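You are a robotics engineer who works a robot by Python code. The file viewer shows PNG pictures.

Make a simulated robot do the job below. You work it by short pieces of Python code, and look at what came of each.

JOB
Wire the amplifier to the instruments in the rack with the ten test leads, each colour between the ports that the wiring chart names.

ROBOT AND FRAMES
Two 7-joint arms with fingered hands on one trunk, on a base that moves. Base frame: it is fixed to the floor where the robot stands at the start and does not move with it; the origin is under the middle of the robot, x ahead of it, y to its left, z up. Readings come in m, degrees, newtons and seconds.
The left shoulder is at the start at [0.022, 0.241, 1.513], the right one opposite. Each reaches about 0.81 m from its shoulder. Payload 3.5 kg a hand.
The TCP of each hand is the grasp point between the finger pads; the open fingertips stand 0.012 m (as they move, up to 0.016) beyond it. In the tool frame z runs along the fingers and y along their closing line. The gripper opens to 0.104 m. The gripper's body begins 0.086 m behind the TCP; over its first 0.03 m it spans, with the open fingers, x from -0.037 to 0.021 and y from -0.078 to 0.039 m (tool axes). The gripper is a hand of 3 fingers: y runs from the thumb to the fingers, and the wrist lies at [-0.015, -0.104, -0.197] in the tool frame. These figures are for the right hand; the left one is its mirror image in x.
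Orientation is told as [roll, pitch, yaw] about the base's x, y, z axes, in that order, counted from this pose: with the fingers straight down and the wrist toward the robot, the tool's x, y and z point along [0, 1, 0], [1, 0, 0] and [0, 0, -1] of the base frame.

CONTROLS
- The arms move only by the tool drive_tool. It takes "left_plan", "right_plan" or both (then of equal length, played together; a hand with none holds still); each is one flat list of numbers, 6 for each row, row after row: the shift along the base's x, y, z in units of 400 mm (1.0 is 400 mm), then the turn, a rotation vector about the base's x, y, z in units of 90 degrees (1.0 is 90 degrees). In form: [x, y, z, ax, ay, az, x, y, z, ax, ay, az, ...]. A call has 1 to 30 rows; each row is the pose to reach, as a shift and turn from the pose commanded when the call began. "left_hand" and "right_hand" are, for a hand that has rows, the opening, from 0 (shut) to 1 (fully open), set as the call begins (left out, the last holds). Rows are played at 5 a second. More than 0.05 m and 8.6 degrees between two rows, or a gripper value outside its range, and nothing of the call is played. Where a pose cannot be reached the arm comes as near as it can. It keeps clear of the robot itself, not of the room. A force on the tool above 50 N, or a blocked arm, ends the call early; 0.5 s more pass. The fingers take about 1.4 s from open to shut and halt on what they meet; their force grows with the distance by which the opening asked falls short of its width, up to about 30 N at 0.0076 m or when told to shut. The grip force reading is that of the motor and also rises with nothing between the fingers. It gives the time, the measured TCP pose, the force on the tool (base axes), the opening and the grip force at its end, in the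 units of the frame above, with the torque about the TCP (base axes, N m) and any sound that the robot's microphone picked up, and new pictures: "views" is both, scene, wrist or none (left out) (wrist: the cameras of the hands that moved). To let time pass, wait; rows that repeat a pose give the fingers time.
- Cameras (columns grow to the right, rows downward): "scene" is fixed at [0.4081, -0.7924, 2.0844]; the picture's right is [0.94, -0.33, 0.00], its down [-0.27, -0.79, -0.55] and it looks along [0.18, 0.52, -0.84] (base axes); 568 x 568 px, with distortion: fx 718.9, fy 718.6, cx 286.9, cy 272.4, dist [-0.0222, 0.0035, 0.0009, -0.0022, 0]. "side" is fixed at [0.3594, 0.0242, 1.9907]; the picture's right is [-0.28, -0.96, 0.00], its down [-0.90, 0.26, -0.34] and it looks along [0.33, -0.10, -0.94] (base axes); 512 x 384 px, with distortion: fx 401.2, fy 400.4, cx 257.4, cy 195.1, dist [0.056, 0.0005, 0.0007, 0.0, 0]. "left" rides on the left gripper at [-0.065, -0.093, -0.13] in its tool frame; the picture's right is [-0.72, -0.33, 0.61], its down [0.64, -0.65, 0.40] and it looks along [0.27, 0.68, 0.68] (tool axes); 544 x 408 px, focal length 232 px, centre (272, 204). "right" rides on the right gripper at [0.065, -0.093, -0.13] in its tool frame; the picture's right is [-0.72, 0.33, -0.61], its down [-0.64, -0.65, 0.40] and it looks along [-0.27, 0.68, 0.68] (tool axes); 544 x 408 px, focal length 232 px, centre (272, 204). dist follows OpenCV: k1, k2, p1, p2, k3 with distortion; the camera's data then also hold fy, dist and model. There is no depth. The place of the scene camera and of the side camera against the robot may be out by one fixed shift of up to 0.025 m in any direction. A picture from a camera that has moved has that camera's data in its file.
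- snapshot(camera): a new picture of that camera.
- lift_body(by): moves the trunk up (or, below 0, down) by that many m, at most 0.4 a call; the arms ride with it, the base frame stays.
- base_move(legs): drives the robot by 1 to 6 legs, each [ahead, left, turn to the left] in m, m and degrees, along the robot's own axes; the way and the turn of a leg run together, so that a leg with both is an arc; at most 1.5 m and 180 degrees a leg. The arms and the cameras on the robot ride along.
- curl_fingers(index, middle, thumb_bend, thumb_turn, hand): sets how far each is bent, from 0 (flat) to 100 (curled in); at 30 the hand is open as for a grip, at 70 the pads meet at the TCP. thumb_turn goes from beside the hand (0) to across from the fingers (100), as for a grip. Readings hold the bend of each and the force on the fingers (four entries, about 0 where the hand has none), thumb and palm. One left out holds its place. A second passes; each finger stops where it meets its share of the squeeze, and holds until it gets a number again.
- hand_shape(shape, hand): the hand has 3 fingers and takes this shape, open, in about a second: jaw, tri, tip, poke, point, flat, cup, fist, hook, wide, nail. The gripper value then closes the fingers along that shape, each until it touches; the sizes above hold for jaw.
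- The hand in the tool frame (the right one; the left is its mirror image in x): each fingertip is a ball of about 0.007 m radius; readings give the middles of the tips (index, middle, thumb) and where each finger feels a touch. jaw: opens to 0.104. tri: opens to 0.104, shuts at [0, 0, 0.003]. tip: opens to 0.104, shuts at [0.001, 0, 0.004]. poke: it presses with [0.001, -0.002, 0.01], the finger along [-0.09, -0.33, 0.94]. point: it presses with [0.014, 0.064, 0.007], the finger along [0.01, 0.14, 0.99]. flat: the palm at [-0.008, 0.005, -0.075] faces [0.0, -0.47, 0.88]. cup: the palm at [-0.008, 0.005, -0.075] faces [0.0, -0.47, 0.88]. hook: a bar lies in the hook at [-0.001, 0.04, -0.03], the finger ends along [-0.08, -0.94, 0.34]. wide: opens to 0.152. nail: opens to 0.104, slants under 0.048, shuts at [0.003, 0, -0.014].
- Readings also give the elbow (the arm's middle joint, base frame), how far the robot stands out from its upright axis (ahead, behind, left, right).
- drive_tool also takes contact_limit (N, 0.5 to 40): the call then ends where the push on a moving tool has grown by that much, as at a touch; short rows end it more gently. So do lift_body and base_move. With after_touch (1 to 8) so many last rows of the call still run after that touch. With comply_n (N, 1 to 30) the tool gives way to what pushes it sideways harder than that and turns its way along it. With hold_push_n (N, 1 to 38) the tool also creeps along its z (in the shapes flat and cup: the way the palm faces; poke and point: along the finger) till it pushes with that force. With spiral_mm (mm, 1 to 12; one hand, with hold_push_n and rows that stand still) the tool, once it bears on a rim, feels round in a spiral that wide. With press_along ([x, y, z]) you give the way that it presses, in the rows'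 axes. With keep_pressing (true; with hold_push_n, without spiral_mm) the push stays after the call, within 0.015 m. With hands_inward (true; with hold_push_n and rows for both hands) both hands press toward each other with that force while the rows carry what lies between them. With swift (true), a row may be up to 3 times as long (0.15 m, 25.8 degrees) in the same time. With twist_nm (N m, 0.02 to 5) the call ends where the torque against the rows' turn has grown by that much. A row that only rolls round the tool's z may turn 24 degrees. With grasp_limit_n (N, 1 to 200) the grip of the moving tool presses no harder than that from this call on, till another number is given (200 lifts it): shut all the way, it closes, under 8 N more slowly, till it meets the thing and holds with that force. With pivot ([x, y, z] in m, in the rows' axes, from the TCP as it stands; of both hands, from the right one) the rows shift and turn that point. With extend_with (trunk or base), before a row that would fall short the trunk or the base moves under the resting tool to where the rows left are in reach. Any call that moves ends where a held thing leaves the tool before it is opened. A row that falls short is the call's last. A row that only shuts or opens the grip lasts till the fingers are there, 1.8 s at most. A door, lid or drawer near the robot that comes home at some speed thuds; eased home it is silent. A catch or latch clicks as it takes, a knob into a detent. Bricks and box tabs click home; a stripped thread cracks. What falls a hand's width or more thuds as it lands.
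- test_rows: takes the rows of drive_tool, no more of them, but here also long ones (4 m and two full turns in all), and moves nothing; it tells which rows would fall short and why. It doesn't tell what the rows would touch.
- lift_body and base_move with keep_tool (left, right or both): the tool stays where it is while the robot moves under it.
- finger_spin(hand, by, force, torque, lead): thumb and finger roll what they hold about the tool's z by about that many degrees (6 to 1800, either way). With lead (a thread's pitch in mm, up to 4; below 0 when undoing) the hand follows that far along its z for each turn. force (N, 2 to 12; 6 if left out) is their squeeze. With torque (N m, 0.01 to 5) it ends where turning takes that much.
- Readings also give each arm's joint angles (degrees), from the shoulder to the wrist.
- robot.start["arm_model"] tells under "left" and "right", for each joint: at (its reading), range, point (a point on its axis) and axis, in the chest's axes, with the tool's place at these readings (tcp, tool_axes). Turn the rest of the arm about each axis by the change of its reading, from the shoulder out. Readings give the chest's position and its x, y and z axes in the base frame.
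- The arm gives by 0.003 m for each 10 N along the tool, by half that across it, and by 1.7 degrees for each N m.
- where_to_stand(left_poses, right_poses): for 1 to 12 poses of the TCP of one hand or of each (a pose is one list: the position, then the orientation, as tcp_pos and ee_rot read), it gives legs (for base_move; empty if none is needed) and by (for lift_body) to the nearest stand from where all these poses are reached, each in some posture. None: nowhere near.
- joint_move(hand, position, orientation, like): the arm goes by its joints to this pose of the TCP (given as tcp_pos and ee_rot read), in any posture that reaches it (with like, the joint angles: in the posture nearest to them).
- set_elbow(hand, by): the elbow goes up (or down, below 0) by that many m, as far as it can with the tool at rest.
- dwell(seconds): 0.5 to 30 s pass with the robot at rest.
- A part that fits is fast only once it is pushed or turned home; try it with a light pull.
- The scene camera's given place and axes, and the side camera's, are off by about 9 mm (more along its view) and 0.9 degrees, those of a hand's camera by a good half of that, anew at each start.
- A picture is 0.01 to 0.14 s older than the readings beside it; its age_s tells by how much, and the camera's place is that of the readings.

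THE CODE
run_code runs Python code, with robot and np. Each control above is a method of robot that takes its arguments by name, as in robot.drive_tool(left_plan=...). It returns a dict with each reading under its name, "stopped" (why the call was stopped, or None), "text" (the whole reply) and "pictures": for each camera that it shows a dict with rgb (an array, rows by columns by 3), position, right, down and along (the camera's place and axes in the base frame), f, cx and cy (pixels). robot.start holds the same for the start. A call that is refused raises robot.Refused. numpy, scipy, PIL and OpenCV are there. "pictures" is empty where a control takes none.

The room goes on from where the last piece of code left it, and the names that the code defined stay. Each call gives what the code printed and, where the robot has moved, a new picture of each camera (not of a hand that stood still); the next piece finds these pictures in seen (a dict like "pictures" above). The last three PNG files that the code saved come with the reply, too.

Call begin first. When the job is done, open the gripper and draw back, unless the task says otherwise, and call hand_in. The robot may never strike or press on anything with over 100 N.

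Request:
begin()

```text
The code runs in /workdir/runs/start0.
t: 0.0
left_tcp_pos: [0.39, 0.1238, 1.2652]
left_ee_rot: [0.0, 0.0, 0.1]
left_force: [-0.7, 0.3, 0.2]
left_ft_torque: [0.02, -0.01, -0.01]
left_opening: 0.1034
left_finger_force: 0.0
left_shape: jaw
left_bend: [30.0, 30.0, 30.0, 97.0]
left_finger forces: [0.1, 0.0, 0.1, 0.0, 0.0, 0.0]
left_fingertips: [[-0.0056, 0.058, 0.0038], [0.0106, 0.0587, 0.0032], [-0.0003, -0.0589, 0.0023]]
left_joint angles: [17.3, -5.7, -20.4, 132.3, -13.1, -114.7, 12.0]
left_elbow: [0.1355, 0.2017, 1.233]
right_tcp_pos: [0.415, -0.2247, 1.2665]
right_ee_rot: [0.0, 0.0, 0.0]
right_force: [0.4, 0.1, -0.6]
right_ft_torque: [-0.02, 0.02, 0.0]
right_opening: 0.1036
right_finger_force: 0.0
right_shape: jaw
right_bend: [30.0, 30.0, 30.0, 97.0]
right_finger forces: [0.0, 0.0, 0.1, 0.1, 0.0, 0.0]
right_fingertips: [[0.0059, 0.0581, 0.0024], [-0.0104, 0.059, 0.0039], [0.0004, -0.0591, 0.0024]]
right_joint angles: [20.4, 15.1, -8.3, 131.1, 12.7, -111.3, 17.3]
right_elbow: [0.1513, -0.3157, 1.2461]
trunk travel left (down, up): [-0.607, 0.147]
robot x, y, heading: [-0.0025, 0.0029, 0.0]
stands out: [0.491, 0.24, 0.298, 0.374]
chest position: [0.0022, 0.0002, 1.5123]
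chest axes: [[1.0, 0.0, -0.0049], [0.0, 1.0, 0.0], [0.0049, 0.0, 1.0]]
at 0 s; pictures: scene, right, left, side
```

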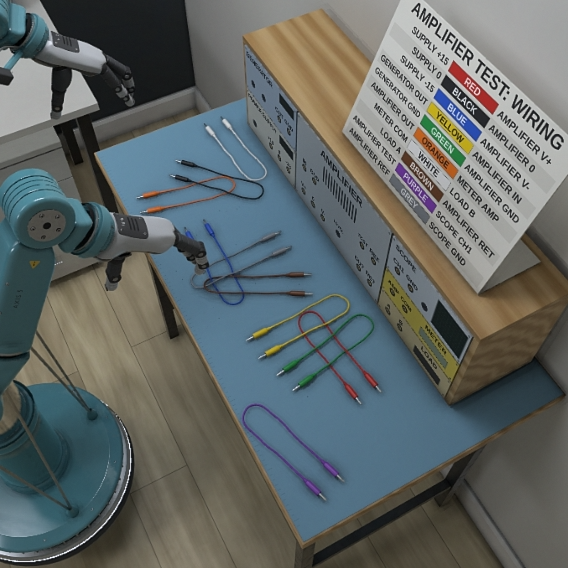

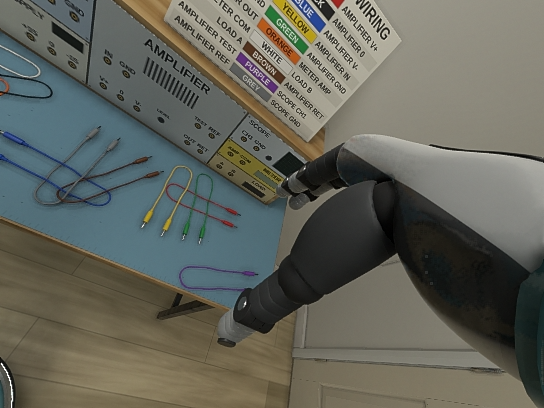

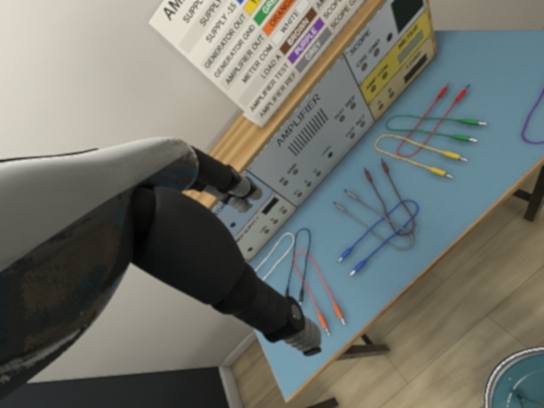

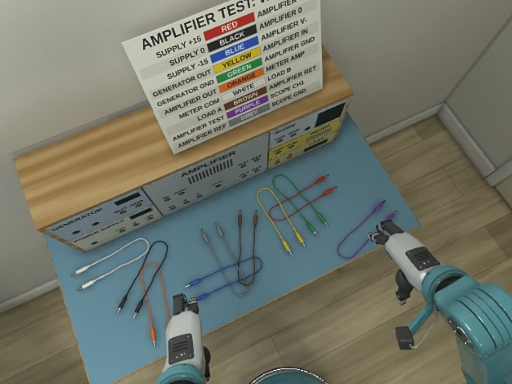

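```python
import cv2, os, json
from PIL import Image
print(robot.start.keys())
for k,v in robot.start['pictures'].items():
    print(k,{a:(b if a!='rgb' else b.shape) for a,b in v.items()})
print(robot.start['arm_model'])
def save(img,name,s=1,box=None):
    if box is not None:
        img=img[box[1]:box[3],box[0]:box[2]]
    img=cv2.resize(img,None,fx=s,fy=s,interpolation=cv2.INTER_CUBIC)
    Image.fromarray(img).save(name)
P0=robot.start['pictures']
save(P0['scene']['rgb'],'a.png',2.5)
save(P0['side']['rgb'],'b.png',3)
print(os.getcwd(), os.listdir('.'))
```

```text
dict_keys(['stopped', 'text', 't', 'left_tcp_pos', 'left_ee_rot', 'left_force', 'left_ft_torque', 'left_opening', 'left_finger_force', 'left_shape', 'left_bend', 'left_finger forces', 'left_fingertips', 'left_joint angles', 'left_elbow', 'right_tcp_pos', 'right_ee_rot', 'right_force', 'right_ft_torque', 'right_opening', 'right_finger_force', 'right_shape', 'right_bend', 'right_finger forces', 'right_fingertips', 'right_joint angles', 'right_elbow', 'trunk travel left (down, up)', 'robot x, y, heading', 'stands out', 'chest position', 'chest axes', 'pictures', 'arm_model'])
scene {'position': array([ 0.4081, -0.7924,  2.0844]), 'right': array([ 0.9449, -0.3274,  0.    ]), 'down': array([-0.2739, -0.7906, -0.5477]), 'along': array([ 0.1793,  0.5175, -0.8367]), 'f': 718.9, 'cx': 286.9, 'cy': 272.4, 'fy': 718.6, 'dist': array([-0.0222,  0.0035,  0.0009, -0.0022,  0.    ]), 'model': 'radial', 'age_s': 0.026, 'rgb': (568, 568, 3)}
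right {'position': array([ 0.322 , -0.1602,  1.3951]), 'right': array([ 0.3268, -0.718 ,  0.6146]), 'down': array([-0.6521, -0.642 , -0.4033]), 'along': array([ 0.6841, -0.269 , -0.678 ]), 'f': 232.5, 'cx': 272.0, 'cy': 204.0, 'age_s': 0.047, 'rgb': (408, 544, 3)}
left {'position': array([0.2976, 0.0583, 1.3945]), 'right': array([-0.3251, -0.7198, -0.6132]), 'down': array([-0.6532,  0.6399, -0.4048]), 'along': array([ 0.6838,  0.269 , -0.6783]), 'f': 232.5, 'cx': 272.0, 'cy': 204.0, 'age_s': 0.046, 'rgb': (408, 544, 3)}
side {'position': array([0.3594, 0.0242, 1.9907]), 'right': array([-0.2774, -0.9607,  0.    ]), 'down': array([-0.9022,  0.2605, -0.3436]), 'along': array([ 0.3301, -0.0953, -0.9391]), 'f': 401.2, 'cx': 257.4, 'cy': 195.1, 'fy': 400.4, 'dist': array([0.056 , 0.0005, 0.0007, 0.    , 0.    ]), 'model': 'radial', 'age_s': 0.042, 'rgb': (384, 512, 3)}
{'left': {'at': [17.33, -5.7, -20.42, 132.34, -13.14, -114.69, 12.05], 'range': [[-66.0, 170.0], [-23.0, 147.0], [-147.0, 147.0], [2.0, 144.0], [-164.0, 164.0], [-115.0, 115.0], [-172.0, 172.0]], 'point': [[0.02, 0.1735, 0.0], [0.02, 0.2405, 0.0], [0.0468, 0.2315, -0.0859], [0.1348, 0.2006, -0.2775], [0.1986, 0.1749, -0.2141], [0.2846, 0.139, -0.0493], [0.3179, 0.139, -0.093]], 'axis': [[0.0, -1.0, 0.0], [0.9546, 0.0, 0.2979], [-0.2964, 0.0993, 0.9499], [-0.3607, -0.9325, -0.0151], [-0.454, 0.1897, -0.8706], [-0.1661, -0.978, -0.1265], [-0.6058, 0.0, 0.7956]], 'slides': [False, False, False, False, False, False, False], 'tcp': [0.39, 0.1239, -0.246], 'tool_axes': [[0.0001, 1.0, 0.0], [1.0, -0.0001, 0.0049], [0.0049, 0.0, -1.0]]}, 'right': {'at': [20.42, 15.1, -8.33, 131.1, 12.69, -111.34, 17.28], 'range': [[-66.0, 170.0], [-23.0, 147.0], [-147.0, 147.0], [2.0, 144.0], [-164.0, 164.0], [-115.0, 115.0], [-172.0, 172.0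]], 'point': [[0.02, -0.1735, 0.0], [0.02, -0.2405, 0.0], [0.0505, -0.2641, -0.0819], [0.1486, -0.3151, -0.264], [0.2171, -0.2934, -0.2039], [0.3093, -0.241, -0.0471], [0.3426, -0.241, -0.0909]], 'axis': [[0.0, -1.0, 0.0], [-0.9372, 0.0, -0.3489], [0.3369, -0.2606, -0.9048], [0.0459, -0.9553, 0.2922], [0.4872, 0.2767, 0.8283], [0.2364, -0.9548, 0.18], [0.6058, 0.0, -0.7957]], 'slides': [False, False, False, False, False, False, False], 'tcp': [0.4147, -0.226, -0.2439], 'tool_axes': [[0.0, 1.0, -0.0001], [1.0, 0.0, 0.0049], [0.0049, -0.0001, -1.0]]}}
/workdir/runs/start0 ['now.json', '.link', '.new', 'a.png', '.mark', '.shown', 'printed.txt', 'pics', 'b.png']
at 0 s; pictures: a.png, b.png
```

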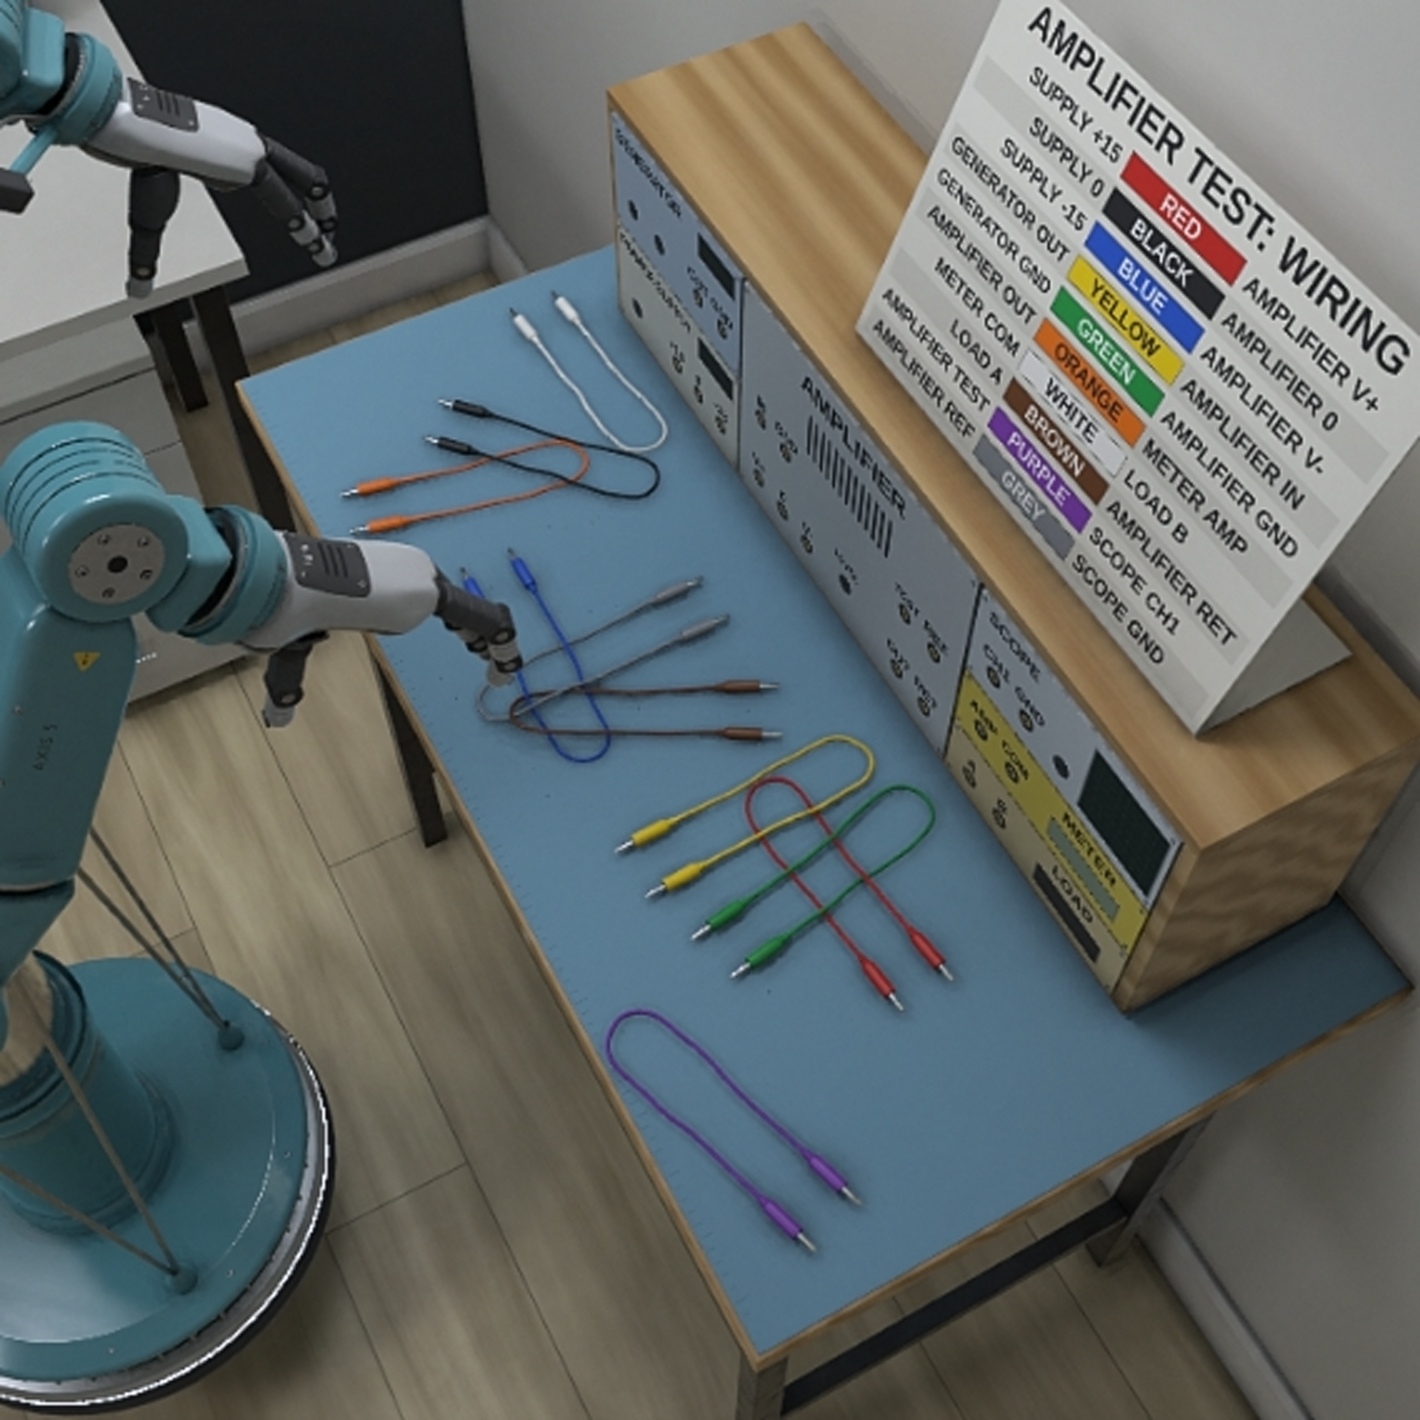

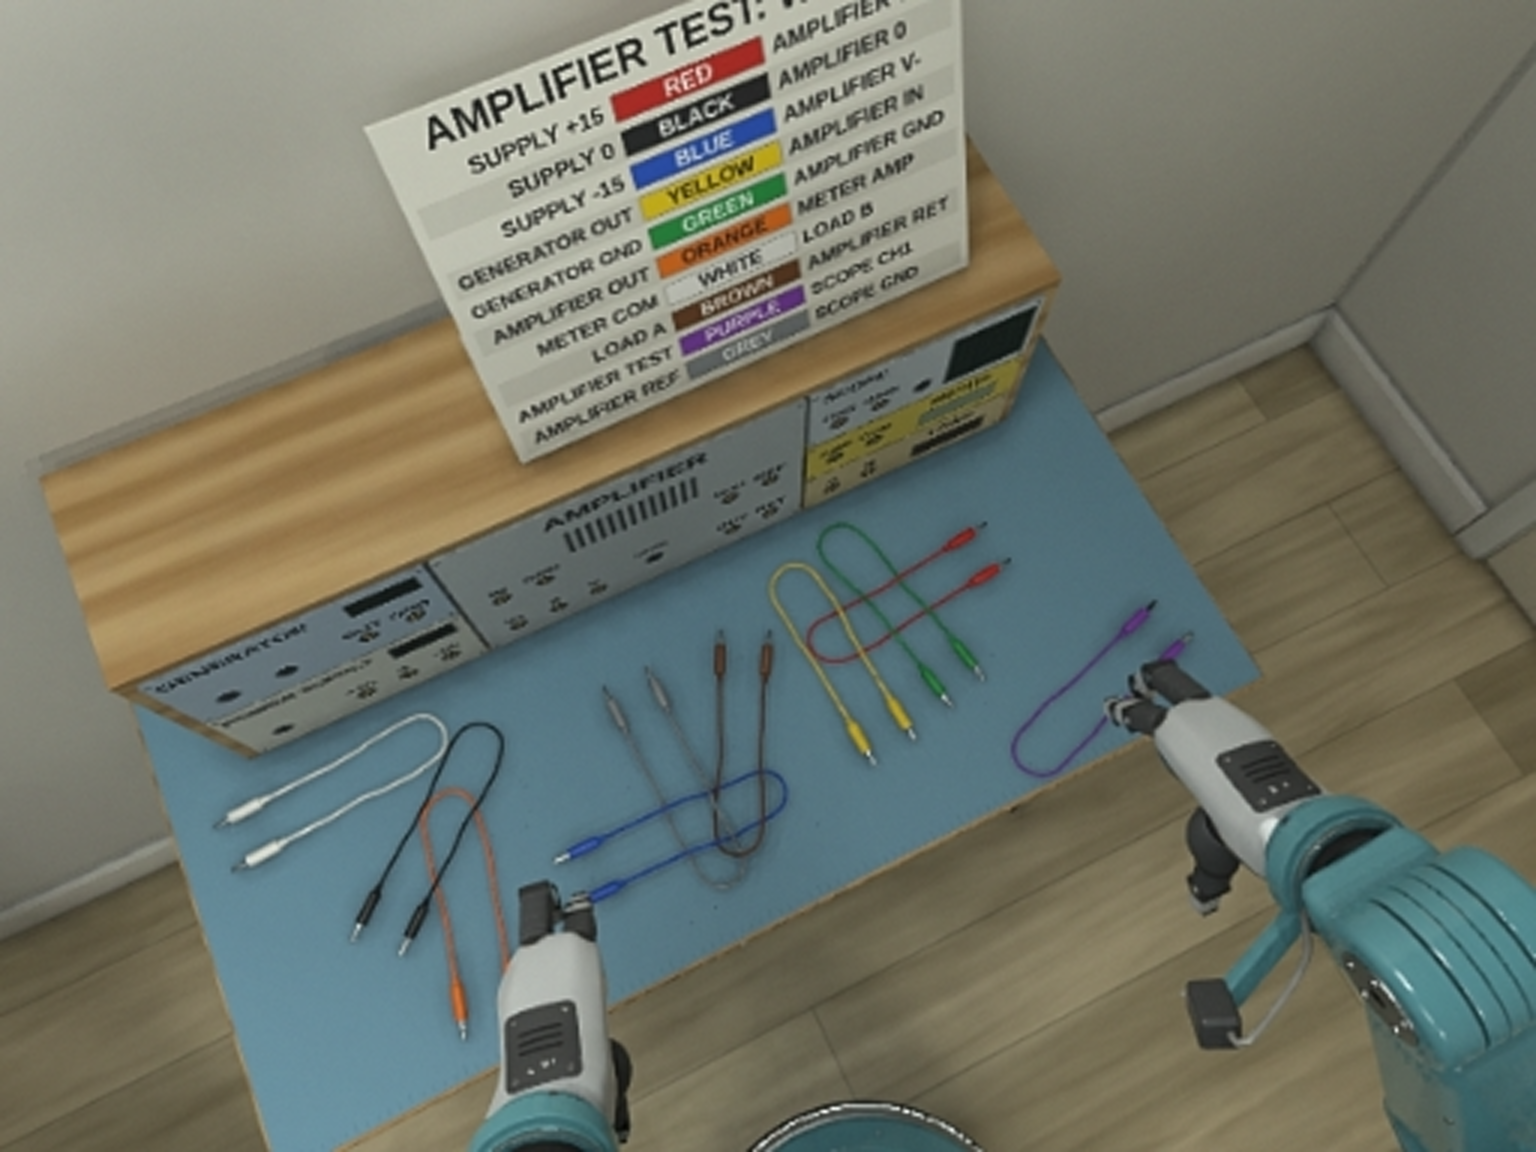

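```python
from scipy.spatial.transform import Rotation as Rot
from scipy.optimize import least_squares
np.set_printoptions(precision=4,suppress=True,linewidth=160)
def KD(c):
    K=np.array([[c['f'],0,c['cx']],[0,c.get('fy',c['f']),c['cy']],[0,0,1.]])
    return K,np.array(c.get('dist',np.zeros(5)),float)
def camR(c): return np.array([c['right'],c['down'],c['along']],float).T
def ray(c,uv):
    K,D=KD(c)
    p=cv2.undistortPoints(np.array(uv,float).reshape(1,1,2),K,D).ravel()
    d=camR(c)@np.array([p[0],p[1],1]); return np.array(c['position'],float),d/np.linalg.norm(d)
def proj(c,X):
    K,D=KD(c); X=np.atleast_2d(np.array(X,float))
    Xc=(X-c['position'])@camR(c)
    p,_=cv2.projectPoints(Xc,np.zeros(3),np.zeros(3),K,D)
    return p.reshape(-1,2).squeeze()
def tri(obs):
    A=np.zeros((3,3));b=np.zeros(3)
    for c,uv in obs:
        o,d=ray(c,uv);M=np.eye(3)-np.outer(d,d);A+=M;b+=M@o
    X=np.linalg.solve(A,b)
    return X,[np.round(proj(c,X)-np.array(uv),1) for c,uv in obs]
def onz(c,uv,z):
    o,d=ray(c,uv);return o+d*(z-o[2])/d[2]
def onx(c,uv,x):
    o,d=ray(c,uv);return o+d*(x-o[0])/d[0]
S=P0['scene'];D_=P0['side']
def s(u,v):return (S,((u+.5)/2.5-.5,(v+.5)/2.5-.5))
def d(u,v):return (D_,((u+.5)/3-.5,(v+.5)/3-.5))
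pts={'rackTL':[s(609,93),d(112,688)],'rackTR':[s(1197,848),d(1060,280)],'rackBL':[s(620,315),d(252,757)],'tableFR':[s(760,1365),d(1262,680)],
'white1':[s(524,326),d(262,853)],'white2':[s(567,309),d(245,810)],'red1':[s(878,976),d(985,574)],'red2':[s(928,950),d(960,541)],'yel1':[s(650,832),d(858,738)],'brown1':[s(741,686),d(720,657)],'purple':[s(826,1173),d(1134,622)],
'ampIN':[s(761,419),d(501,598)],'ampRET':[s(924,706),d(770,511)],'ampREF':[s(934,654),d(768,480)],'genOUT':[s(698,298),d(369,637)],'sup+':[s(678,366),d(367,692)],'loadB':[s(999,820),d(869,471)]}
for k,o in pts.items(): print(k,*tri(o))
save(P0['right']['rgb'],'a.png',3)
save(P0['left']['rgb'],'b.png',3)
```

```text
rackTL [0.7424 0.4493 1.064 ] [array([ 1.7, -1.3]), array([0.8, 1.8])]
rackTR [ 0.8745 -0.3884  1.0851] [array([ 4.1, -2.8]), array([1. , 2.9])]
rackBL [0.7417 0.4488 0.7969] [array([ 2.4, -1.5]), array([0.9, 2.2])]
tableFR [ 0.5335 -0.5385  0.8144] [array([ 3.8, -1.9]), array([1.1, 2.2])]
white1 [0.6424 0.4454 0.8162] [array([ 1.8, -1. ]), array([0.6, 1.7])]
white2 [0.6887 0.4565 0.8135] [array([ 1.7, -1. ]), array([0.6, 1.6])]
red1 [ 0.7112 -0.3062  0.8327] [array([ 3.5, -2. ]), array([0.9, 2.3])]
red2 [ 0.7565 -0.2958  0.8247] [array([ 3.1, -1.8]), array([0.8, 2. ])]
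yel1 [ 0.5863 -0.1303  0.8268] [array([ 2.8, -1.4]), array([0.8, 2. ])]
brown1 [ 0.7025 -0.0221  0.8259] [array([ 3.2, -1.9]), array([0.9, 2.4])]
purple [ 0.6212 -0.4335  0.8299] [array([ 4. , -2.1]), array([1.1, 2.4])]
ampIN [0.7832 0.1621 0.9332] [array([ 2.5, -1.7]), array([0.9, 2.2])]
ampRET [ 0.8274 -0.1105  0.8624] [array([ 3.2, -2.1]), array([0.9, 2.4])]
ampREF [ 0.8288 -0.109   0.9347] [array([ 3.3, -2.2]), array([1. , 2.5])]
genOUT [0.7642 0.2749 0.9745] [array([ 1.9, -1.3]), array([0.8, 1.8])]
sup+ [0.7583 0.3165 0.8506] [array([ 2.1, -1.4]), array([0.8, 1.9])]
loadB [ 0.8453 -0.2228  0.8544] [array([ 3.6, -2.3]), array([1. , 2.5])]
at 0 s; pictures: a.png, b.png
```

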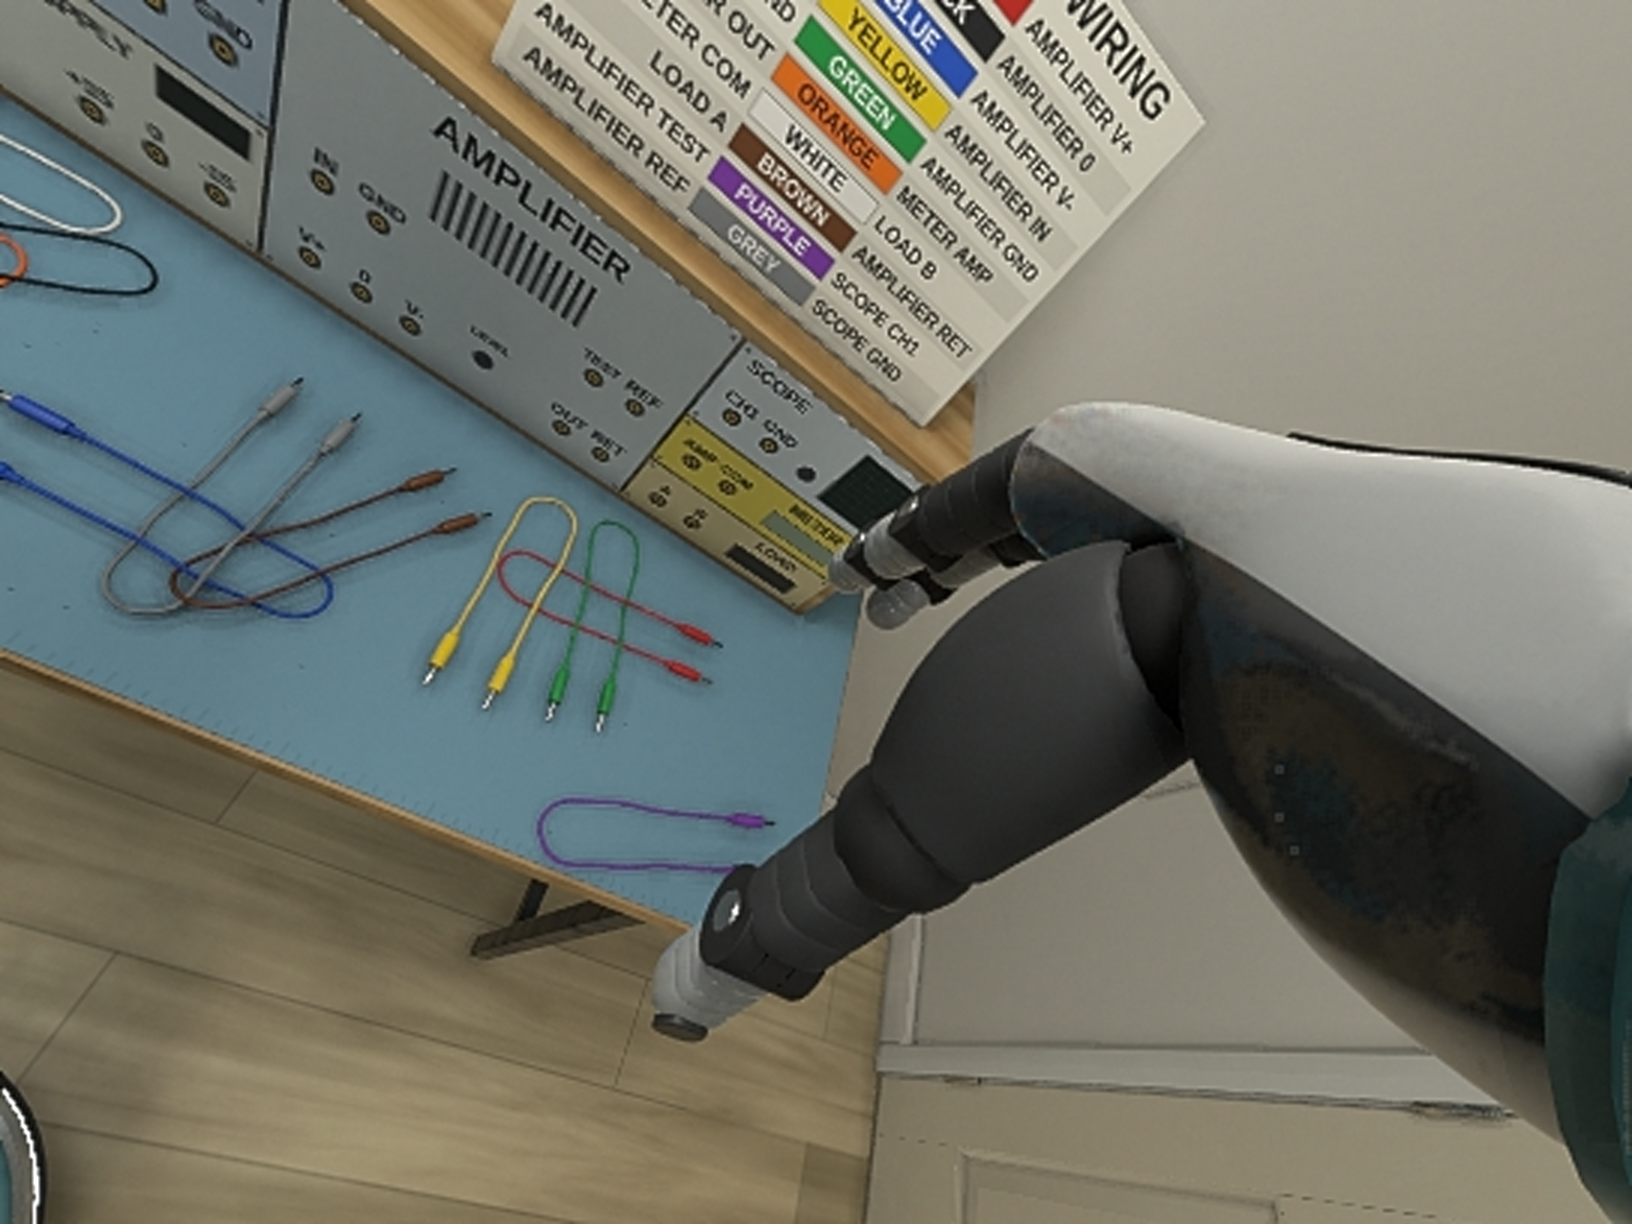

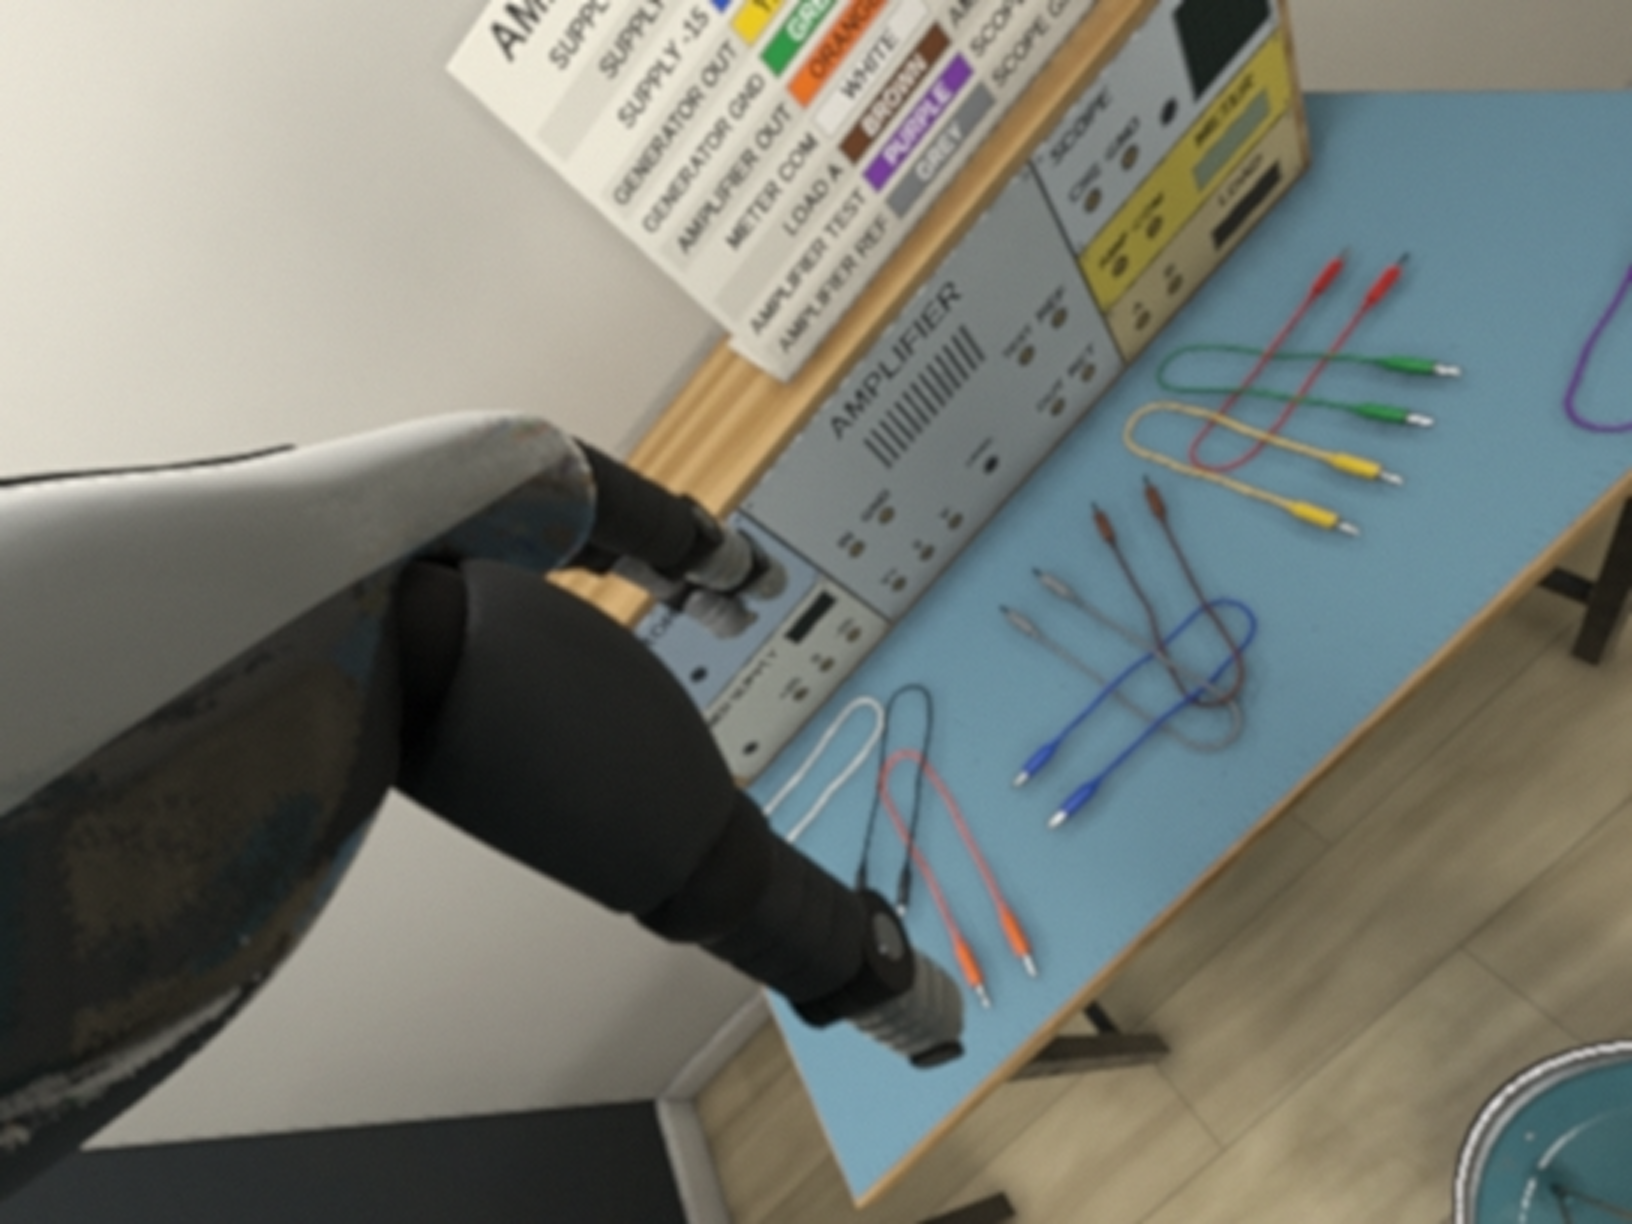

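```python
import time
R0=np.array([[0,1,0],[1,0,0],[0,0,-1.]]).T
def rpy2R(e): return Rot.from_euler('xyz',e,degrees=True).as_matrix()@R0
def R2rpy(R): return Rot.from_matrix(R@R0.T).as_euler('xyz',degrees=True)
ST={'r':robot.start}
def upd(r):
    if 'right_tcp_pos' in r: ST['r']=r
    return r
def pose(h):
    r=ST['r']; return np.array(r[h+'_tcp_pos'],float),rpy2R(r[h+'_ee_rot'])
def brief(h,r=None):
    r=r or ST['r']
    print(h,'t',r['t'],'p',r[h+'_tcp_pos'],'rot',r[h+'_ee_rot'],'F',r[h+'_force'],'op',r[h+'_opening'],'gf',r[h+'_finger_force'],'q',r[h+'_joint angles'],'stop',r['stopped'])
r=upd(robot.hand_shape(shape='tip',hand='right'));print(r['text'])
r=upd(robot.hand_shape(shape='nail',hand='left'))
r=upd(robot.drive_tool(right_plan=[0]*6*8,left_plan=[0]*6*8,right_hand=0.12,left_hand=0.12,views='both'));print(r['text'])
print(r.keys())
```

```text
t: 0.9
left_tcp_pos: [0.3899, 0.1237, 1.2652]
left_ee_rot: [0.0, 0.0, 0.1]
left_force: [0.1, -0.5, -0.8]
left_ft_torque: [0.03, -0.02, 0.0]
left_opening: 0.1034
left_finger_force: 0.1
left_shape: jaw
left_bend: [30.0, 30.0, 30.0, 97.0]
left_finger forces: [0.0, 0.0, 0.1, 0.0, 0.0, 0.0]
left_fingertips: [[-0.0056, 0.058, 0.0038], [0.0106, 0.0587, 0.0032], [-0.0003, -0.0589, 0.0023]]
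left_joint angles: [17.3, -5.7, -20.4, 132.3, -13.1, -114.7, 12.0]
left_elbow: [0.1355, 0.2017, 1.233]
right_tcp_pos: [0.415, -0.2247, 1.2666]
right_ee_rot: [0.0, 0.0, 0.0]
right_force: [0.7, -1.2, 0.3]
right_ft_torque: [0.02, 0.0, 0.02]
right_opening: 0.1032
right_finger_force: 0.0
right_shape: tip
right_bend: [31.0, 90.0, 30.0, 97.0]
right_finger forces: [0.0, 0.1, 0.0, 0.0, 0.0, 0.0]
right_fingertips: [[0.001, 0.0581, 0.0034], [-0.0095, -0.0032, -0.0427], [0.0004, -0.0591, 0.0024]]
right_joint angles: [20.4, 15.1, -8.3, 131.1, 12.7, -111.3, 17.3]
right_elbow: [0.1513, -0.3157, 1.2461]
trunk travel left (down, up): [-0.607, 0.147]
robot x, y, heading: [-0.0025, 0.0029, 0.0]
stands out: [0.482, 0.24, 0.298, 0.374]
chest position: [0.0022, 0.0002, 1.5123]
chest axes: [[1.0, 0.0, -0.0049], [0.0, 1.0, 0.0], [0.0049, 0.0, 1.0]]
t: 5.3
left_tcp_pos: [0.39, 0.1237, 1.2652]
left_ee_rot: [0.0, 0.0, 0.1]
left_force: [-0.1, 0.9, -0.3]
left_mean force: [-0.04, 0.01, -0.02]
left_ft_torque: [0.01, -0.01, 0.01]
left_opening: 0.0125
left_finger_force: 0.2
left_shape: nail
left_bend: [73.0, 93.0, 50.0, 100.0]
left_finger forces: [0.0, 0.0, 0.1, 0.0, 0.1, 0.1]
left_fingertips: [[-0.0029, 0.0139, -0.0149], [0.0094, -0.0036, -0.0479], [-0.002, -0.0143, -0.0156]]
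left_joint angles: [17.3, -5.7, -20.4, 132.3, -13.1, -114.7, 12.0]
left_elbow: [0.1355, 0.2017, 1.233]
right_tcp_pos: [0.415, -0.2247, 1.2665]
right_ee_rot: [0.0, 0.0, 0.0]
right_force: [0.6, 0.2, -0.4]
right_mean force: [-0.02, -0.01, 0.0]
right_ft_torque: [0.03, 0.01, -0.01]
right_opening: 0.0116
right_finger_force: 0.0
right_shape: tip
right_bend: [65.0, 93.0, 66.0, 100.0]
right_finger forces: [0.0, 0.0, 0.0, 0.1, 0.0, 0.0]
right_fingertips: [[0.0007, 0.013, 0.0035], [-0.0092, -0.0034, -0.0479], [-0.0001, -0.0136, 0.0029]]
right_joint angles: [20.4, 15.1, -8.3, 131.1, 12.7, -111.3, 17.3]
right_elbow: [0.1513, -0.3157, 1.2461]
left joints allow a turn about the tool's z of: [250.0, 0.0]
right joints allow a turn about the tool's z of: [10.0, -230.0]
trunk travel left (down, up): [-0.607, 0.147]
robot x, y, heading: [-0.0025, 0.0029, 0.0]
stands out: [0.457, 0.24, 0.298, 0.374]
chest position: [0.0022, 0.0002, 1.5123]
chest axes: [[1.0, 0.0, -0.0049], [0.0, 1.0, 0.0], [0.0049, 0.0, 1.0]]
dict_keys(['stopped', 'text', 't', 'left_tcp_pos', 'left_ee_rot', 'left_force', 'left_mean force', 'left_ft_torque', 'left_opening', 'left_finger_force', 'left_shape', 'left_bend', 'left_finger forces', 'left_fingertips', 'left_joint angles', 'left_elbow', 'right_tcp_pos', 'right_ee_rot', 'right_force', 'right_mean force', 'right_ft_torque', 'right_opening', 'right_finger_force', 'right_shape', 'right_bend', 'right_finger forces', 'right_fingertips', 'right_joint angles', 'right_elbow', "left joints allow a turn about the tool's z of", "right joints allow a turn about the tool's z of", 'trunk travel left (down, up)', 'robot x, y, heading', 'stands out', 'chest position', 'chest axes', 'pictures'])
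at 5 s; pictures: scene, right, left, side
```

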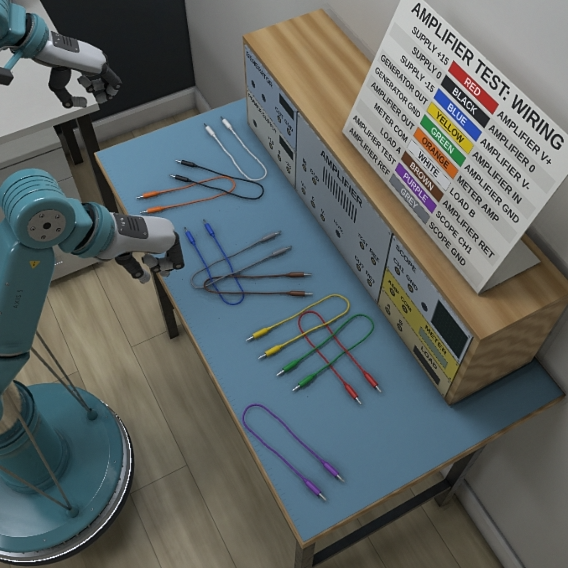

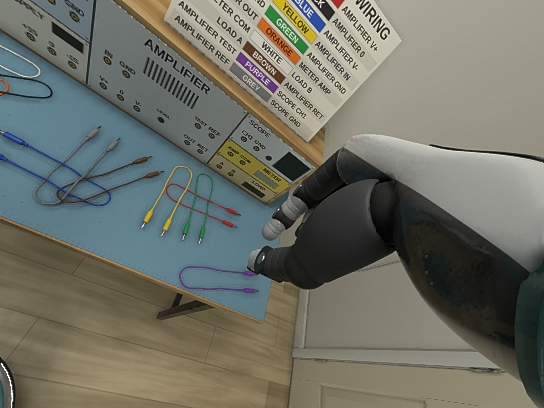

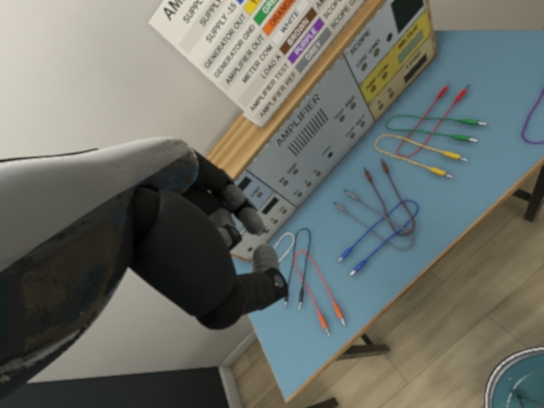

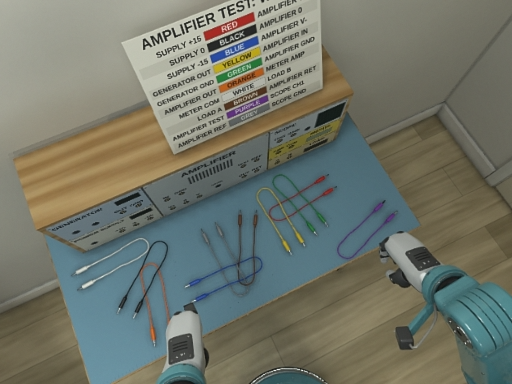

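```python
AM=robot.start['arm_model']
def rodr(a,t):
    K=np.array([[0,-a[2],a[1]],[a[2],0,-a[0]],[-a[1],a[0],0]]);return np.eye(3)+np.sin(t)*K+(1-np.cos(t))*K@K
MOD={}
for h in AM:
    m=AM[h];ax=np.array(m['axis'],float);ax/=np.linalg.norm(ax,axis=1)[:,None]
    T=np.array(m['tool_axes'],float).T;u,_,vt=np.linalg.svd(T)
    MOD[h]=dict(at=np.array(m['at']),rng=np.array(m['range']),pt=np.array(m['point']),ax=ax,tcp=np.array(m['tcp']),R=u@vt)
def fk(h,q,full=False):
    m=MOD[h];R=np.eye(3);t=np.zeros(3);P=[];A=[]
    for i in range(7):
        P.append(R@m['pt'][i]+t);A.append(R@m['ax'][i])
        Ri=rodr(m['ax'][i],np.radians(q[i]-m['at'][i]))
        t=t+R@(m['pt'][i]-Ri@m['pt'][i]);R=R@Ri
    p=R@m['tcp']+t;Rt=R@m['R']
    return (p,Rt,np.array(P),np.array(A)) if full else (p,Rt)
def ik(h,p,R,q0,it=80,margin=3):
    m=MOD[h];q=np.array(q0,float);lo=m['rng'][:,0]+margin;hi=m['rng'][:,1]-margin;mid=(lo+hi)/2;half=(hi-lo)/2
    q=np.clip(q,lo,hi)
    for k in range(it):
        pp,RR,P,A=fk(h,q,True)
        e=np.r_[p-pp,0.25*Rot.from_matrix(R@RR.T).as_rotvec()]
        J=np.r_[np.cross(A,pp-P).T,0.25*A.T]
        g=-((q-mid)/half)**3*0.15 if k<it-15 else np.zeros(7)
        free=np.ones(7,bool)
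        for _ in range(3):
            Jf=J*free
            Ji=Jf.T@np.linalg.inv(Jf@Jf.T+1e-4*np.eye(6))
            dq=Ji@e+(np.eye(7)-Ji@Jf)@(g*free)
            bad=((q<=lo)&(dq<0))|((q>=hi)&(dq>0))
            if not bad.any():break
            free&=~bad
        mx=np.abs(dq).max()
        if mx>0.3:dq*=0.3/mx
        q=np.clip(q+np.degrees(dq),lo,hi)
    pp,RR=fk(h,q)
    return q,np.linalg.norm(p-pp),np.degrees(Rot.from_matrix(R@RR.T).magnitude())
def chest():
    r=ST['r'];return np.array(r['chest position']),np.array(r['chest axes']).T
def marg(h,q):
    m=MOD[h];return np.min(np.minimum(q-m['rng'][:,0],m['rng'][:,1]-q))
SEEDS={'right':[[20,15,-8,100,12,-60,17],[40,30,0,60,0,0,0],[40,30,0,60,80,40,-80],[40,30,0,60,-80,40,80],[40,50,30,70,0,-40,90],[40,50,-30,70,0,-40,-90]]}
SEEDS['left']=[[a,b,c,d,-e,f,-g] for a,b,c,d,e,f,g in SEEDS['right']]
def gripR(az,tilt,sgn,roll=0):
    # plug axis horizontal at azimuth az; tool z tilted toward the pin by tilt; sgn=+1: tool y to the left of the pin direction
    a=np.array([np.cos(np.radians(az)),np.sin(np.radians(az)),0]);up=np.array([0,0,1.]);l=np.cross(up,a)
    z=a*np.sin(np.radians(tilt))-up*np.cos(np.radians(tilt));y=sgn*l;x=np.cross(y,z)
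    return rodr(a,np.radians(roll))@np.array([x,y,z]).T
def best(h,p,R):
    out=[]
    for sd in SEEDS[h]:
        q,ep,er=ik(h,p,R,sd,it=50)
        if ep<0.002 and er<1: out.append((marg(h,q),q))
    return max(out,key=lambda t:t[0]) if out else None
print(fk('right',ST['r']['right_joint angles']))
for tilt in (0,40):
  for sgn in (1,-1):
    for az in range(-180,180,30):
        b=best('right',np.array([0.48,-0.15,-0.42]),gripR(az,tilt,sgn))
        print(tilt,sgn,az,None if b is None else (round(b[0]),np.round(b[1]),np.round(fk('right',b[1],True)[2][3],2)))
```

```text
(array([ 0.4148, -0.2261, -0.2439]), array([[ 0.0005,  1.    ,  0.0053],
       [ 1.    , -0.0005,  0.0005],
       [ 0.0005,  0.0053, -1.    ]]))
0 1 -180 (7, array([  34.,  -16.,  -15.,   58.,  -41., -107.,  104.]), array([ 0.2 , -0.15, -0.22]))
0 1 -150 (15, array([ 24.,  -8., -24.,  79., -35., -98.,  78.]), array([ 0.16, -0.19, -0.26]))
0 1 -120 (27, array([ 20.,   5., -31.,  92., -18., -88.,  58.]), array([ 0.15, -0.25, -0.28]))
0 1 -90 (42, array([ 27.,  25., -45.,  97.,  10., -73.,  46.]), array([ 0.16, -0.35, -0.24]))
0 1 -60 (50, array([ 29.,  31., -44.,  94.,  35., -59.,  11.]), array([ 0.17, -0.38, -0.23]))
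0 1 -30 (59, array([ 43.,  36., -58.,  82.,  71., -51., -30.]), array([ 0.21, -0.4 , -0.18]))
0 1 0 (54, array([ 58.,  31., -76.,  63., 104., -59., -73.]), array([ 0.25, -0.37, -0.14]))
0 1 30 (33, array([ 69.,  16., -96.,  35., -55.,  77.,  68.]), array([ 0.3 , -0.3 , -0.11]))
0 1 60 None
0 1 90 None
0 1 120 None
0 1 150 (4, array([  53.,  -19.,   -0.,   26.,  -36., -108.,  136.]), array([ 0.26, -0.14, -0.15]))
0 -1 -180 (54, array([ 58.,  31., -76.,  63., 104., -59., -73.]), array([ 0.25, -0.37, -0.14]))
0 -1 -150 (33, array([ 69.,  16., -96.,  35., -55.,  77.,  68.]), array([ 0.3 , -0.3 , -0.11]))
0 -1 -120 None
0 -1 -90 None
0 -1 -60 None
0 -1 -30 (4, array([  53.,  -19.,   -0.,   26.,  -36., -108.,  136.]), array([ 0.26, -0.14, -0.15]))
0 -1 0 (7, array([  34.,  -16.,  -15.,   58.,  -41., -107.,  104.]), array([ 0.2 , -0.15, -0.22]))
0 -1 30 (15, array([ 24.,  -8., -24.,  79., -35., -98.,  78.]), array([ 0.16, -0.19, -0.26]))
0 -1 60 (27, array([ 20.,   5., -31.,  92., -18., -88.,  58.]), array([ 0.15, -0.25, -0.28]))
0 -1 90 (42, array([ 27.,  25., -45.,  97.,  10., -73.,  46.]), array([ 0.16, -0.35, -0.24]))
0 -1 120 (50, array([ 29.,  31., -44.,  94.,  35., -59.,  11.]), array([ 0.17, -0.38, -0.23]))
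0 -1 150 (59, array([ 43.,  36., -58.,  82.,  71., -51., -30.]), array([ 0.21, -0.4 , -0.18]))
40 1 -180 None
40 1 -150 None
40 1 -120 (12, array([  41.,  -11.,  -44.,   47.,  -29., -102.,   52.]), array([ 0.23, -0.16, -0.21]))
40 1 -90 (24, array([ 26.,   1., -46.,  78., -33., -90.,  28.]), array([ 0.17, -0.22, -0.26]))
40 1 -60 (39, array([ 20.,  16., -48.,  97., -20., -71.,   9.]), array([ 0.14, -0.3 , -0.27]))
40 1 -30 (41, array([ 28.,  36., -60., 103.,   3., -47.,  -3.]), array([ 0.15, -0.4 , -0.22]))
40 1 0 (48, array([ 22.,  37., -44.,  96.,  58., -37., -75.]), array([ 0.13, -0.41, -0.23]))
40 1 30 (66, array([ 52.,  43., -81.,  77., -56.,  40.,  45.]), array([ 0.21, -0.43, -0.14]))
40 1 60 (37, array([ 59.,  27., -80.,  43., -52.,  78.,  16.]), array([ 0.26, -0.35, -0.14]))
40 1 90 None
40 1 120 None
40 1 150 None
40 -1 -180 None
40 -1 -150 None
40 -1 -120 None
40 -1 -90 None
40 -1 -60 None
40 -1 -30 (10, array([  65.,   -3., -112.,   54.,   51., -105., -157.]), array([ 0.29, -0.2 , -0.14]))
40 -1 0 (13, array([  73.,    8., -125.,   85.,   41.,  -95., -159.]), array([ 0.3 , -0.26, -0.1 ]))
40 -1 30 (25, array([  1.,   2., -24., 100., -35., -63., 104.]), array([ 0.05, -0.24, -0.3 ]))
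40 -1 60 (41, array([  3.,  18., -21., 102.,   3., -47.,  72.]), array([ 0.06, -0.32, -0.29]))
40 -1 90 (55, array([ 18.,  35., -35.,  89.,  57., -36.,  32.]), array([ 0.12, -0.4 , -0.24]))
40 -1 120 (51, array([ 44.,  36., -61.,  62., 113., -46., -24.]), array([ 0.21, -0.4 , -0.18]))
40 -1 150 None
at 5 s; pictures: none, as the robot has not moved
```

```python
def mkrows(h,wps,step=0.04,rstep=7,start=None):
    p0,Ra=start or pose(h);rows=[];pc,Rc=p0,Ra
    for p,R in wps:
        p=pc if p is None else np.array(p,float);R=Rc if R is None else R
        rv=Rot.from_matrix(R@Rc.T).as_rotvec()
        n=max(1,int(np.ceil(max(np.linalg.norm(p-pc)/step,np.degrees(np.linalg.norm(rv))/rstep)-1e-6)))
        for i in range(1,n+1):
            rows.append((pc+(p-pc)*i/n,Rot.from_rotvec(rv*i/n).as_matrix()@Rc))
        pc,Rc=p,R
    return rows
def flat(rows,p0,Ra):
    out=[]
    for p,R in rows: out+=list((p-p0)/0.4)+list(Rot.from_matrix(R@Ra.T).as_rotvec()/(np.pi/2))
    return [float(x) for x in out]
def path(h,wps,step=0.04,rstep=7,op=None,hold=0,test=False,**kw):
    rows=mkrows(h,wps,step,rstep);rows+=[rows[-1]]*hold
    if test:
        return robot.test_rows(**{h+'_plan':flat(rows[:30],*pose(h))})
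    while rows:
        n=len(rows) if len(rows)<=24 else 20
        ch,rows=rows[:n],rows[n:]
        a={h+'_plan':flat(ch,*pose(h))}
        if op is not None:a[h+'_hand']=float(op)
        r=upd(robot.drive_tool(**a,**kw))
        if r['stopped']:print('STOP',r['stopped']);break
    return r
def goto(h,p=None,R=None,**kw): return path(h,[(p,R)],**kw)
def rel(h,dp,**kw):
    return upd(robot.drive_tool(**{h+'_plan':[float(x) for x in np.r_[np.array(dp)/0.4,0,0,0]]},**kw))
VIEWS=[]
def snap(c,keep=True):
    r=robot.snapshot(camera=c)
    upd(r)
    pic=dict(r['pictures'][c]);pic['cam']=c
    if c in('left','right'): pic['pose']=pose(c)
    pic['base']=ST['r']['robot x, y, heading']
    if keep:VIEWS.append(pic)
    return pic
r=robot.snapshot(camera='right');print(r.keys(),r['text'])
r=upd(robot.lift_body(by=-0.15));print(r['text'])
```

```text
dict_keys(['stopped', 'text', 'taken', 'pictures']) taken
t: 7.7
left_tcp_pos: [0.3904, 0.124, 1.1125]
left_ee_rot: [0.1, 0.4, 0.0]
left_force: [0.3, 0.1, -0.6]
left_ft_torque: [-0.01, -0.02, 0.01]
left_opening: 0.0125
left_finger_force: 0.0
left_shape: nail
left_bend: [73.0, 93.0, 50.0, 100.0]
left_finger forces: [0.0, 0.1, 0.0, 0.0, 0.1, 0.1]
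left_fingertips: [[-0.0029, 0.0139, -0.0149], [0.0094, -0.0036, -0.0479], [-0.002, -0.0143, -0.0156]]
left_joint angles: [16.9, -7.1, -20.4, 134.0, -15.2, -114.9, 10.3]
left_elbow: [0.1335, 0.1946, 1.0832]
right_tcp_pos: [0.4149, -0.2257, 1.1174]
right_ee_rot: [0.0, -0.1, 0.0]
right_force: [0.7, -0.2, -0.6]
right_ft_torque: [-0.02, 0.0, -0.02]
right_opening: 0.0116
right_finger_force: 0.0
right_shape: tip
right_bend: [65.0, 93.0, 66.0, 100.0]
right_finger forces: [0.0, 0.0, 0.1, 0.1, 0.0, 0.0]
right_fingertips: [[0.0007, 0.013, 0.0035], [-0.0092, -0.0034, -0.0479], [-0.0001, -0.0136, 0.0029]]
right_joint angles: [20.7, 16.7, -8.9, 133.5, 13.8, -111.7, 19.2]
right_elbow: [0.1529, -0.3257, 1.0994]
trunk travel left (down, up): [-0.457, 0.297]
robot x, y, heading: [-0.0026, 0.0029, 0.0]
stands out: [0.457, 0.24, 0.299, 0.383]
chest position: [0.0117, 0.0008, 1.3661]
chest axes: [[0.9994, 0.0, -0.035], [0.0, 1.0, 0.0], [0.035, 0.0, 0.9994]]
at 8 s; pictures: scene, right, left, side
```

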